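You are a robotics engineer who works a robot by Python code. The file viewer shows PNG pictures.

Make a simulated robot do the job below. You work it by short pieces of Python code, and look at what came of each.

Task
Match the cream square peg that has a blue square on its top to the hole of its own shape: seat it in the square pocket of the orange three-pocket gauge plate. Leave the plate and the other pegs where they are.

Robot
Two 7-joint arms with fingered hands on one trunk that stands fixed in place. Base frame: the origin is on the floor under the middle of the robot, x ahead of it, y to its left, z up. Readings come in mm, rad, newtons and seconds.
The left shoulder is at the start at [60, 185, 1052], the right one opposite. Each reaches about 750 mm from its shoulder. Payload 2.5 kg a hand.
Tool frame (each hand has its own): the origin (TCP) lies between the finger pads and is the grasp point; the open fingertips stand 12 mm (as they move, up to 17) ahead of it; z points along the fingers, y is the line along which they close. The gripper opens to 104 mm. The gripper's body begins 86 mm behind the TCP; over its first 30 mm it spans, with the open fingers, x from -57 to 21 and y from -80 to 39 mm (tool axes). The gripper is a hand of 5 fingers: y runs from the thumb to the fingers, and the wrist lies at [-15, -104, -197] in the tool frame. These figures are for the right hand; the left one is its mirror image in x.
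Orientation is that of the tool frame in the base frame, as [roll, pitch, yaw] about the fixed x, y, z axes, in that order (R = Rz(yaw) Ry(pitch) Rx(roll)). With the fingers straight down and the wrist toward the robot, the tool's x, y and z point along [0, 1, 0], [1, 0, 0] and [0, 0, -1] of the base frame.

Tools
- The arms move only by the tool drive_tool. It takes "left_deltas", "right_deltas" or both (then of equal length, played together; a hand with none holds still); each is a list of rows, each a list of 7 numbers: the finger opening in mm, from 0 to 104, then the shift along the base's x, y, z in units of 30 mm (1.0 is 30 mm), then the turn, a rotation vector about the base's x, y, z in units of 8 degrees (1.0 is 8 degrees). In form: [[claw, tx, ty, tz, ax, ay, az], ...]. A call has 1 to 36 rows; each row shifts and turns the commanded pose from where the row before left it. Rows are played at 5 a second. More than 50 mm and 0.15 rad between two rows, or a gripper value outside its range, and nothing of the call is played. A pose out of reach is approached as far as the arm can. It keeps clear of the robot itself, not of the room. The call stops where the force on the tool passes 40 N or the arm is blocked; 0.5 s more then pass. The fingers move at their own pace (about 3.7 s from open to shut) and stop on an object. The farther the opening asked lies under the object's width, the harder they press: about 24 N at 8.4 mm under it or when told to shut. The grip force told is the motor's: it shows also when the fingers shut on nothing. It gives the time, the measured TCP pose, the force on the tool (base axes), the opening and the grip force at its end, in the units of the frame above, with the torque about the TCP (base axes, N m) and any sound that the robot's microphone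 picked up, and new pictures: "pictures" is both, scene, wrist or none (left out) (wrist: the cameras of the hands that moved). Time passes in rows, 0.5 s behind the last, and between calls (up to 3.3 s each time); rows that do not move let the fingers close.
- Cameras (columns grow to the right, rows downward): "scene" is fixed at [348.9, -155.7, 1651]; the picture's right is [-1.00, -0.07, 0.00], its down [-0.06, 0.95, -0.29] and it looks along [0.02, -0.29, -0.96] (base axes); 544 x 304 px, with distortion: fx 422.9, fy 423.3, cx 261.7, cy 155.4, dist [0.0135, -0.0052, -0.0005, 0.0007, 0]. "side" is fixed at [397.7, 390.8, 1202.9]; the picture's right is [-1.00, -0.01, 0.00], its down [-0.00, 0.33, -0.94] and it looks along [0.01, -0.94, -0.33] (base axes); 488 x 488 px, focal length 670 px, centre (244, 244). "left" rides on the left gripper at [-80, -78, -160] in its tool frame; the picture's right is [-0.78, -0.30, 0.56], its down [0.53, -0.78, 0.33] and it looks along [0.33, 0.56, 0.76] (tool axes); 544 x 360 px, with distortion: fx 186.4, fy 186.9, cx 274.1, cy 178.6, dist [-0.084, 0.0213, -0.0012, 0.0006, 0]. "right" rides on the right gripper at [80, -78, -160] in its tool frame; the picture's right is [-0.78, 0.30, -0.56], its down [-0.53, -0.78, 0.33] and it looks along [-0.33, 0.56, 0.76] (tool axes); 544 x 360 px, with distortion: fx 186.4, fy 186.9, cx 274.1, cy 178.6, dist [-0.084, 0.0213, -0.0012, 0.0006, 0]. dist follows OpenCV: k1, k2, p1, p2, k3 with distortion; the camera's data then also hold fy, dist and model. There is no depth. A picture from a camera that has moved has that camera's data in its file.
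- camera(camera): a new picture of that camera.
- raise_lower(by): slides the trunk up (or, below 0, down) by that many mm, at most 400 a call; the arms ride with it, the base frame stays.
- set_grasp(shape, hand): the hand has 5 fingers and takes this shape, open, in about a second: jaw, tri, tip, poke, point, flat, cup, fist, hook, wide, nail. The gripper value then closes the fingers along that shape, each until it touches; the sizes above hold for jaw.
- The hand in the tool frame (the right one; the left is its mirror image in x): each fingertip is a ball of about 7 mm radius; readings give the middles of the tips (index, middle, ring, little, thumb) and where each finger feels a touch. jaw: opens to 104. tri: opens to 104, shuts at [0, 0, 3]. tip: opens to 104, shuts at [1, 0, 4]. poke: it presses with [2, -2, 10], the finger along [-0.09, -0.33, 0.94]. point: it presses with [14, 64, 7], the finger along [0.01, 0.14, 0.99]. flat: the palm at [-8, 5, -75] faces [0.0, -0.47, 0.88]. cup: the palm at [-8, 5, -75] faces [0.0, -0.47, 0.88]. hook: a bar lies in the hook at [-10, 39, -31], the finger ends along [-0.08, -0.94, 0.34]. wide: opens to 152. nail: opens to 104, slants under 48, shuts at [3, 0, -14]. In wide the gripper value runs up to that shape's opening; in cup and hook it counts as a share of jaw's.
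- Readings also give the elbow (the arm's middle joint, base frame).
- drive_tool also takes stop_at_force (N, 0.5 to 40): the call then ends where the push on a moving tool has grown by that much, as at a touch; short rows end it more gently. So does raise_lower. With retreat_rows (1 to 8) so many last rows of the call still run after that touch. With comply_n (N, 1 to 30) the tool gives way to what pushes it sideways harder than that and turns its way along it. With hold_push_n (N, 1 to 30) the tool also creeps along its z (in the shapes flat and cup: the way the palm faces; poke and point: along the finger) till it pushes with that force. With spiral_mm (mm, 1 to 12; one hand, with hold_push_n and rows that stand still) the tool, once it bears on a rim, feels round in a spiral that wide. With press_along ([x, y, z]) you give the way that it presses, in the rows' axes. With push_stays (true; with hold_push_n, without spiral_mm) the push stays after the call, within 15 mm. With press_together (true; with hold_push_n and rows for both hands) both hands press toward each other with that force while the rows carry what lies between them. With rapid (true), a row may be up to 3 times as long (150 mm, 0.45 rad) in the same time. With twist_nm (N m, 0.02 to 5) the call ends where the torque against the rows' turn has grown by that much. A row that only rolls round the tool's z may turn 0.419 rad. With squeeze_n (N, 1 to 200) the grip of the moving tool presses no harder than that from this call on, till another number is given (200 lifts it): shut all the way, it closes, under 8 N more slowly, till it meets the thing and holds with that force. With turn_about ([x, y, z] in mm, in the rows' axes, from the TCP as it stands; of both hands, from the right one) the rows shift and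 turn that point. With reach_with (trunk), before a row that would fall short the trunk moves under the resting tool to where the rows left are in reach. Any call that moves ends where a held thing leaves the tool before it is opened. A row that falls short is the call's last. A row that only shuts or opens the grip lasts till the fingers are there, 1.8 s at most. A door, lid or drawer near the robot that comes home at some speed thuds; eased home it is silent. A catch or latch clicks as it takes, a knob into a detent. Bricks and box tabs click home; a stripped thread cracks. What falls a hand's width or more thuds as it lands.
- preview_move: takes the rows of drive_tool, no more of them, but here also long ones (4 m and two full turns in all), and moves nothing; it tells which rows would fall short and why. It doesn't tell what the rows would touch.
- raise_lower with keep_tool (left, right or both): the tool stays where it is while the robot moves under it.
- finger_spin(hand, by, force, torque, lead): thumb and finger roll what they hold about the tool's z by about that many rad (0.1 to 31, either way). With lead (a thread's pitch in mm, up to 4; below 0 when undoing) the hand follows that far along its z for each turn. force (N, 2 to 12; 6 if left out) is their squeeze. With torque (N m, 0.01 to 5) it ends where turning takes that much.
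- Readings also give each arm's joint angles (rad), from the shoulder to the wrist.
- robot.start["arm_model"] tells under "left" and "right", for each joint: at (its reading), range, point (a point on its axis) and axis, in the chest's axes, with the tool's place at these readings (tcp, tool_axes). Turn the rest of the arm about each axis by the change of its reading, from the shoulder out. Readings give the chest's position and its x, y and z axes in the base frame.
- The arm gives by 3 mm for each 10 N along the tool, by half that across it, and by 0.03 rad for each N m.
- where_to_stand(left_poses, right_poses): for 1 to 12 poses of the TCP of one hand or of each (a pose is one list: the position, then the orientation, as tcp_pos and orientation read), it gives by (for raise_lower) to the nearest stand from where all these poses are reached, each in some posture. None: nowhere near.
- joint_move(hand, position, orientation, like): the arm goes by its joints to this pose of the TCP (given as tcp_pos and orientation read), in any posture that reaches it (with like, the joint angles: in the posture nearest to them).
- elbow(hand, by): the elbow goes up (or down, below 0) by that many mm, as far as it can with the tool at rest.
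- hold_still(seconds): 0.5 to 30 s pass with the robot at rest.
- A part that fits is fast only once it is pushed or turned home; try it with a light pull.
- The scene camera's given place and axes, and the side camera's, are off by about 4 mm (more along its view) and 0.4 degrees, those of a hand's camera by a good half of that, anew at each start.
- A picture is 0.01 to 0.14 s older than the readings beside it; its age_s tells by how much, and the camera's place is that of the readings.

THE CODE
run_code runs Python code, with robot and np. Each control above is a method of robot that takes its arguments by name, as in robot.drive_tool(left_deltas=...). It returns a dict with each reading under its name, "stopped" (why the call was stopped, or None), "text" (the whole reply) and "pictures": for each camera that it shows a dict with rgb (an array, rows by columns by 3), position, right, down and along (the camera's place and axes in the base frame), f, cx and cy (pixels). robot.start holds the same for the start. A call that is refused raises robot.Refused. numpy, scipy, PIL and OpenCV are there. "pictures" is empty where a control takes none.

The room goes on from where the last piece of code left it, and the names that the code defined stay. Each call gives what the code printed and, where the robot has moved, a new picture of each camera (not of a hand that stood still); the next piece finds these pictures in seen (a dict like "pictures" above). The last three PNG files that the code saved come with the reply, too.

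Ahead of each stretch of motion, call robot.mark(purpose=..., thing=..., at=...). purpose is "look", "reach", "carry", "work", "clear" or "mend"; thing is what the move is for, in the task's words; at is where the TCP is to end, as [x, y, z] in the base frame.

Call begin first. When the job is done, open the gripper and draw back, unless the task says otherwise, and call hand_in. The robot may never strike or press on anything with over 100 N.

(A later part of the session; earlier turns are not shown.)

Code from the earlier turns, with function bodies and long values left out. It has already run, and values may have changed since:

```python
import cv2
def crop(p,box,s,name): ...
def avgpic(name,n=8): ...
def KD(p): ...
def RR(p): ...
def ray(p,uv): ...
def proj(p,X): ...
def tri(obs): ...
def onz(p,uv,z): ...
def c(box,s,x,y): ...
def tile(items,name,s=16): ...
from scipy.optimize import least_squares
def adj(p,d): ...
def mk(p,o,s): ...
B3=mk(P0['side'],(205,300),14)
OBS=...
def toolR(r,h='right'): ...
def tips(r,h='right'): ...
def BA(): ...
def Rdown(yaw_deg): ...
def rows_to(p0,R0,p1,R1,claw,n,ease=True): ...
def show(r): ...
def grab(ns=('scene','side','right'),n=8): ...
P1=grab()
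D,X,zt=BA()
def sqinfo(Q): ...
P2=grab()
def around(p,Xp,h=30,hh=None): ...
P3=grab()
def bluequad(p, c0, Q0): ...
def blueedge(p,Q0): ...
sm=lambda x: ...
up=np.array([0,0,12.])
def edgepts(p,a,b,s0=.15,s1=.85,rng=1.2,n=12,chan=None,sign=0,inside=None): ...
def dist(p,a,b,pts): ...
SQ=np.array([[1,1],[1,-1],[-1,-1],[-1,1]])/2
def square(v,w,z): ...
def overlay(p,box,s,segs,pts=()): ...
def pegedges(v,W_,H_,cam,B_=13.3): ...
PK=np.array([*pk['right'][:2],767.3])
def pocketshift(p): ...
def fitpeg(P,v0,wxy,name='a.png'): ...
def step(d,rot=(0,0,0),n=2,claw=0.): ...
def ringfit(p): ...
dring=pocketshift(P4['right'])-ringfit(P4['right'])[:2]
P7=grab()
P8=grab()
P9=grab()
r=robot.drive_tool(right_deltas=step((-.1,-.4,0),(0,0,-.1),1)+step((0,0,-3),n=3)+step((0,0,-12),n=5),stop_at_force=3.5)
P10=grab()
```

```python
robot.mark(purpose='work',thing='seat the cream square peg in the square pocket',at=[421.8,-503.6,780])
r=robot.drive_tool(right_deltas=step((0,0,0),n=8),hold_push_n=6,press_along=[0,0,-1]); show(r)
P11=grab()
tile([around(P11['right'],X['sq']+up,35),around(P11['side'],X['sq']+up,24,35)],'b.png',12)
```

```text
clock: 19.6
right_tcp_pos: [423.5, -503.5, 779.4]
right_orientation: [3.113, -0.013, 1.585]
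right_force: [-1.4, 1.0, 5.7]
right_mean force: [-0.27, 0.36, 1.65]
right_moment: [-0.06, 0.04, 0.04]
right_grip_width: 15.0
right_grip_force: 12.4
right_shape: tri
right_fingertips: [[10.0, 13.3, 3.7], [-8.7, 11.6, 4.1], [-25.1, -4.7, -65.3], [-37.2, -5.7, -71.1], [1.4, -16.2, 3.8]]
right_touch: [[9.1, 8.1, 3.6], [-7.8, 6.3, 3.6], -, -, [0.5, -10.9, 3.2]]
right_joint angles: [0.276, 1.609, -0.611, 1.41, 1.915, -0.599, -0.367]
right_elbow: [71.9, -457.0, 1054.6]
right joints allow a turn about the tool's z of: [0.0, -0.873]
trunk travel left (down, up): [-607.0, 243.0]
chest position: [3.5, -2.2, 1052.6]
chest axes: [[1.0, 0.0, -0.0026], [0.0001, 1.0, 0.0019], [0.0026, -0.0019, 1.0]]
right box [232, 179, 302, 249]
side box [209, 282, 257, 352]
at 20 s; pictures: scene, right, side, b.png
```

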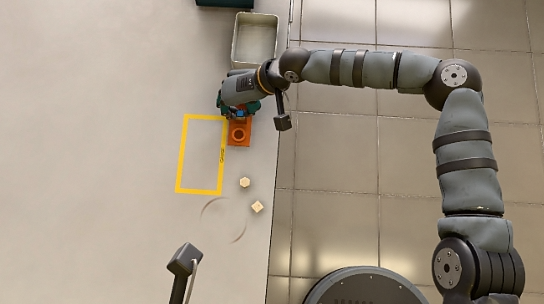

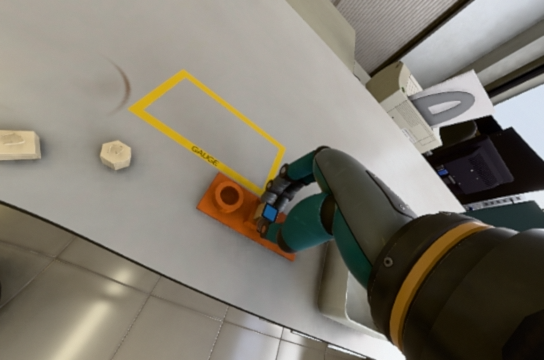

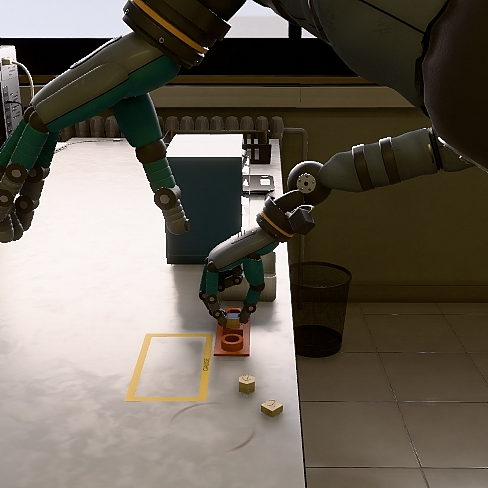

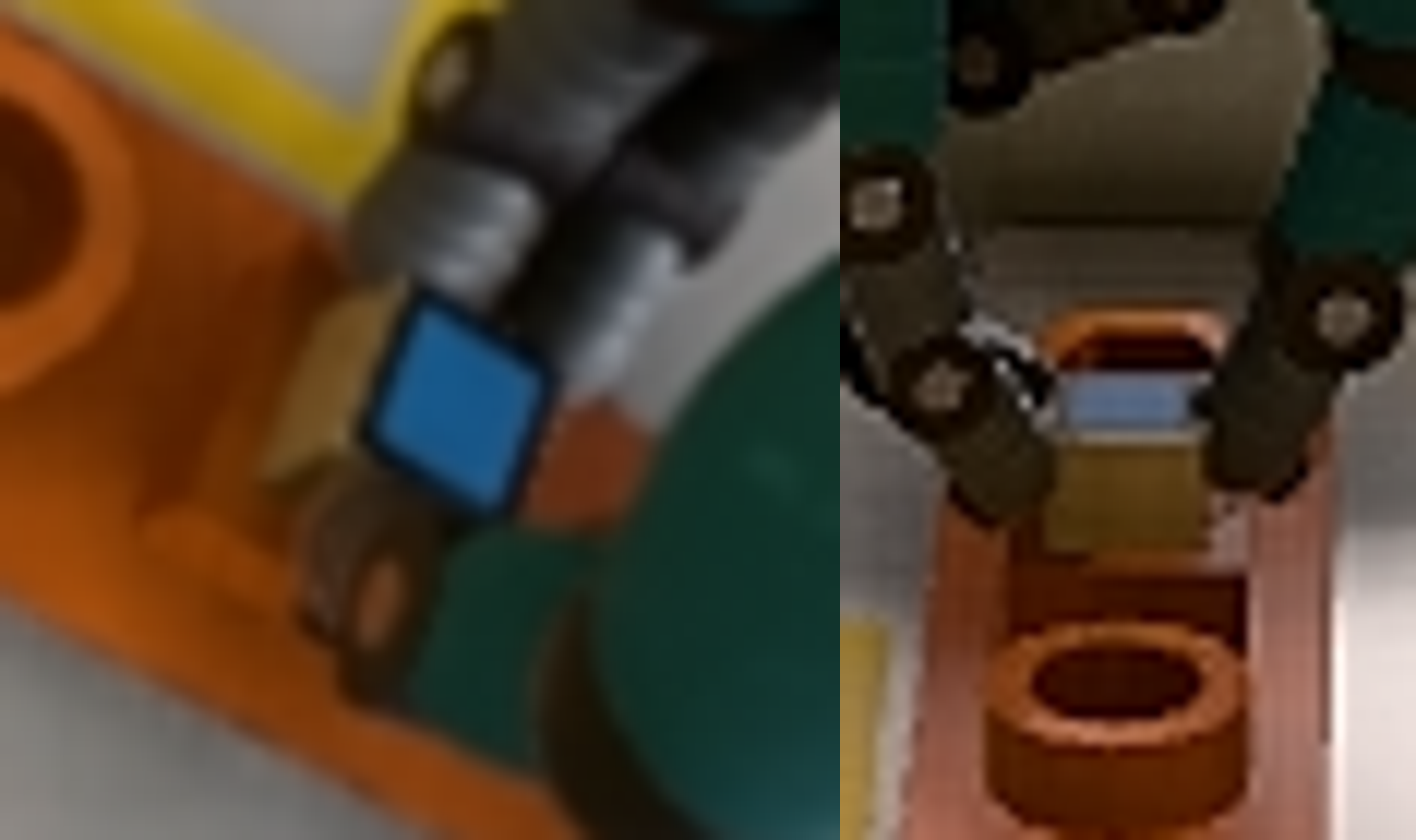

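```python
p0=np.array(r['right_tcp_pos']); p1=p0+[-45,0,120]
robot.mark(purpose='clear',thing='cream square peg seated in the square pocket',at=p1.tolist())
t=np.linspace(0,1,9); path=np.c_[-45*sm((t-.3)/.7),0*t,118.5*sm(t)]
rows=step((0,0,1.5),n=1,claw=36)+step((0,0,0),n=1,claw=36)+[[40.]+(d/30).tolist()+[0,0,0] for d in np.diff(path,axis=0)]
r=robot.drive_tool(right_deltas=rows); show(r)
P12=grab()
tile([around(P12['right'],X['sq']+up,30),around(P12['side'],X['sq']+up,24,35),around(P12['scene'],X['sq'],16,35)],'b.png',11)
```

```text
clock: 22.0
right_tcp_pos: [375.7, -502.7, 897.2]
right_orientation: [3.115, -0.013, 1.589]
right_force: [0.4, 0.2, -0.3]
right_moment: [0.01, -0.03, 0.02]
right_grip_width: 40.1
right_grip_force: 0.1
right_shape: tri
right_fingertips: [[9.7, 26.8, 3.3], [-8.8, 26.9, 3.9], [-24.9, -7.0, -54.8], [-34.9, -8.3, -61.9], [0.0, -28.1, 3.1]]
right_joint angles: [0.506, 1.983, -0.766, 1.602, 2.204, -0.717, -0.419]
right_elbow: [26.9, -439.0, 1144.4]
right joints allow a turn about the tool's z of: [0.698, -1.222]
trunk travel left (down, up): [-607.0, 243.0]
chest position: [1.8, -2.4, 1052.5]
chest axes: [[1.0, 0.0, -0.0031], [0.0, 1.0, 0.0028], [0.0031, -0.0028, 1.0]]
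right box [209, 175, 269, 235]
side box [209, 282, 257, 352]
scene box [224, 80, 256, 150]
at 22 s; pictures: scene, right, side, b.png
```

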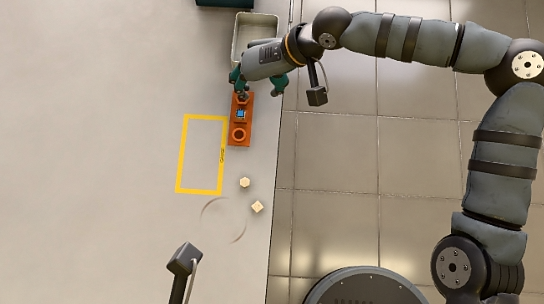

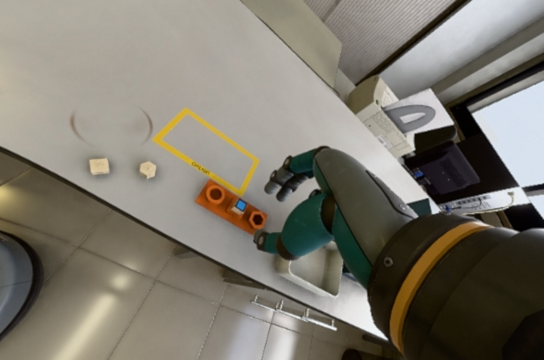

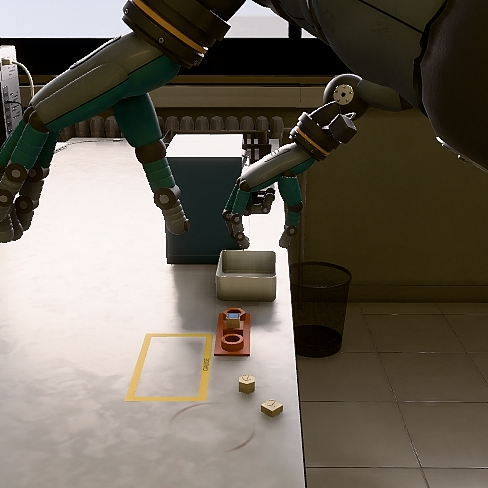

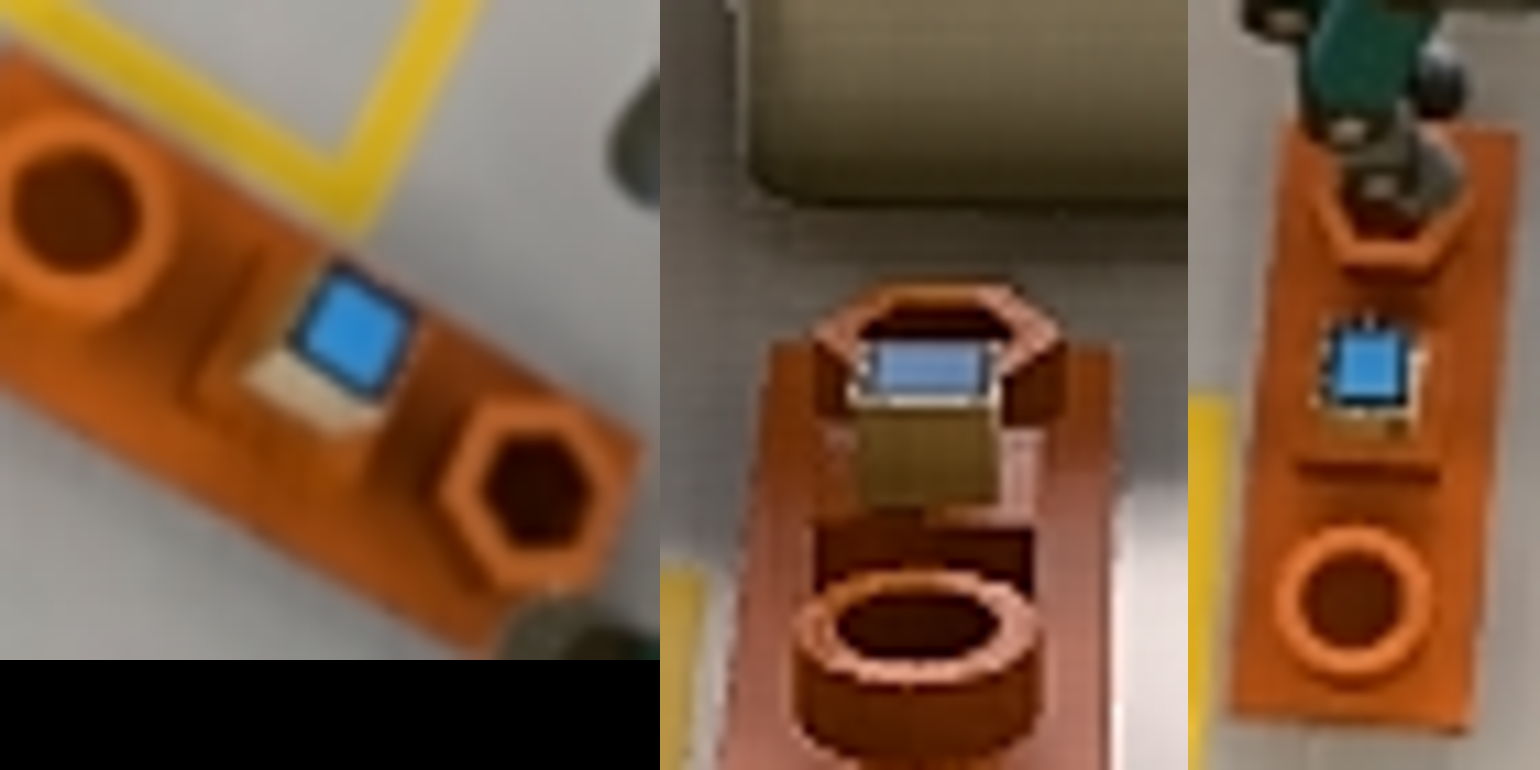

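```python
cs={k:adj(P12[k],D[k]) for k in P12}
print(tri([(cs['right'],np.array(c((209,175),11,355,331))),(cs['side'],np.array(c((209,282),11,927-660,367))),(cs['scene'],np.array(c((224,80),11,1368-1188,367)))]),'expected top',X['peg'][2]+3)
print(tri([(cs['side'],np.array(c((209,282),11,917-660,626))),(cs['scene'],np.array(c((224,80),11,1353-1188,600)))]),X['rd'])
```

```text
(array([ 421.  , -502.04,  782.75]), [array([-0.59,  0.16]), array([-0.25, -0.16]), array([-0.09, -0.3 ])]) expected top 781.3506037091379
(array([ 421.08, -457.67,  767.12]), [array([-0.05, -0.  ]), array([0.03, 0.  ])]) [ 420.38 -457.84  767.13]
at 22 s; pictures: none, as the robot has not moved
```

```python
now=tri([(cs['side'],np.array(c((209,282),11,927-660,367))),(cs['scene'],np.array(c((224,80),11,1368-1188,367)))])[0]
was=tri([(cs[p['name']],uv) for p,uv in OBS['peg'][:2]])[0]
print(now,was,'rise',now[2]-was[2])
b=onz(cs['side'],B3(390,785)[1],zt);o,d=ray(cs['side'],B3(390,757)[1]);print('plate floor thickness',(o+d*(b[1]-o[1])/d[1])[2]-zt)
```

```text
[ 420.68 -501.31  782.85] [ 479.36 -353.37  778.11] rise 4.733330447756771
plate floor thickness 3.1090037909571038
at 22 s; pictures: none, as the robot has not moved
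```

```python
YC=[.5,.5,-1]
def frame(g):
    O=np.array([[g[1],g[3],zt],[g[1],g[2],zt],[g[0],g[2],zt],[g[0],g[3],zt]]);I=O-np.c_[SQ*2*g[4],np.zeros(4)];return O,I
def fedges(g):
    O,I=frame(g);cc=O.mean(0)
    return [(O[i],O[i-1],dict(chan=YC,sign=1,inside=cc)) for i in range(4)]+[(I[i],I[i-1],dict(chan=YC,sign=-1,inside=cc)) for i in range(4)]
def ypts(q,g,rng):
    out=[];O,I=frame(g);M=(O+I)/2;hsv=cv2.cvtColor(q['rgb'],cv2.COLOR_RGB2HSV).astype(int)
    yel=(hsv[...,0]>18)&(hsv[...,0]<32)&(hsv[...,2]>110);gray=(hsv[...,1]<70)&(hsv[...,2]>110)
    ok=cv2.erode((yel|gray).astype(np.uint8),np.ones((5,5)))&cv2.dilate((yel&(hsv[...,1]>150)).astype(np.uint8),np.ones((5,5)))
    for a,b,k in fedges(g):
        u=edgepts(q,a,b,n=50,s0=.08,s1=.92,rng=rng,**k);out.append(u[ok[np.round(u[:,1]).astype(int),np.round(u[:,0]).astype(int)]>0])
    return out
views=dict(P1=P1,P2=P2,P3=P3,P7=P7,P11=P11,P12=P12)
base={k:adj(P['right'],D['right']) for k,P in views.items()};dd=np.zeros((6,6));g=np.array([450.4,550,-505.4,-323.4,10.])
for rng in (2.2,1.5,1.2):
    pts=[ypts(adj(b,d),g,rng) for b,d in zip(base.values(),dd)]
    def f(x):
        gg=g.copy();gg[2]=x[36];gg[4]=x[37];res=[]
        for b,d,pp in zip(base.values(),x[:36].reshape(6,6),pts):
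            q=adj(b,d);res+=[dist(q,a,b_,u)/.15 for (a,b_,k),u in zip(fedges(gg),pp) if len(u)]+[d/np.array([1,1,1,.004,.004,.004])]
        return np.concatenate(res)
    o=least_squares(f,np.r_[dd.ravel(),g[2],g[4]],loss='soft_l1',x_scale='jac');dd=o.x[:36].reshape(6,6);g[2]=o.x[36];g[4]=o.x[37]
print(g,np.std(o.fun))
cam={k:adj(b,d) for (k,b),d in zip(base.items(),dd)}
def bluec(p):
    im=p['rgbf'];m=np.clip((im[...,2]-im[...,0]-35)/40,0,1);m[:185]=0;m[230:]=0;m[:,:225]=0;m[:,281:]=0;m*=im[...,2]>im[...,1]+12
    yy,xx=np.indices(m.shape);return np.array([(m*xx).sum(),(m*yy).sum()])/m.sum()
top0=onz(cam['P3'],bluec(cam['P3']),778.2);rng_=np.linalg.norm(top0-cam['P3']['position'])
for k in('P3','P7','P11'):
    o_,d_=ray(cam[k],bluec(cam[k]));print(k,bluec(cam[k]),o_+d_*rng_)
print('seated top',tri([(cam[k],bluec(cam[k])) for k in('P11','P12')]))
```

```text
[ 450.4   550.   -503.94 -323.4    10.24] 0.6589422834063177
P3 [269.8  213.21] [ 477.95 -352.16  778.2 ]
P7 [269.77 212.63] [ 420.32 -500.34  794.69]
P11 [269.78 212.45] [ 421.96 -500.98  782.1 ]
seated top (array([ 420.58, -500.06,  784.09]), [array([-0.07,  0.29]), array([ 0.05, -0.18])])
at 22 s; pictures: none, as the robot has not moved
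```

```python
def wall(q,t,b):
    T_=onz(q,t,767.5);return 767.5-least_squares(lambda z:proj(q,np.r_[T_[:2],z])[0]-b,[755.]).x[0]
print([wall(cam['P2'],c((309,293),12,*t),c((309,293),12,*b)) for t,b in [((290,141),(198,129)),((225,470),(140,440))]],
      [wall(cam['P1'],c((262,268),11,*t),c((262,268),11,*b)) for t,b in [((575,345),(513,335)),((505,603),(443,578))]])
```

```text
[np.float64(12.02574919554388), np.float64(10.765818440588077)] [np.float64(10.885487471686929), np.float64(10.897293659676507)]
at 22 s; pictures: none, as the robot has not moved
```

Request:
hand_in()

```text
Handed in.
```

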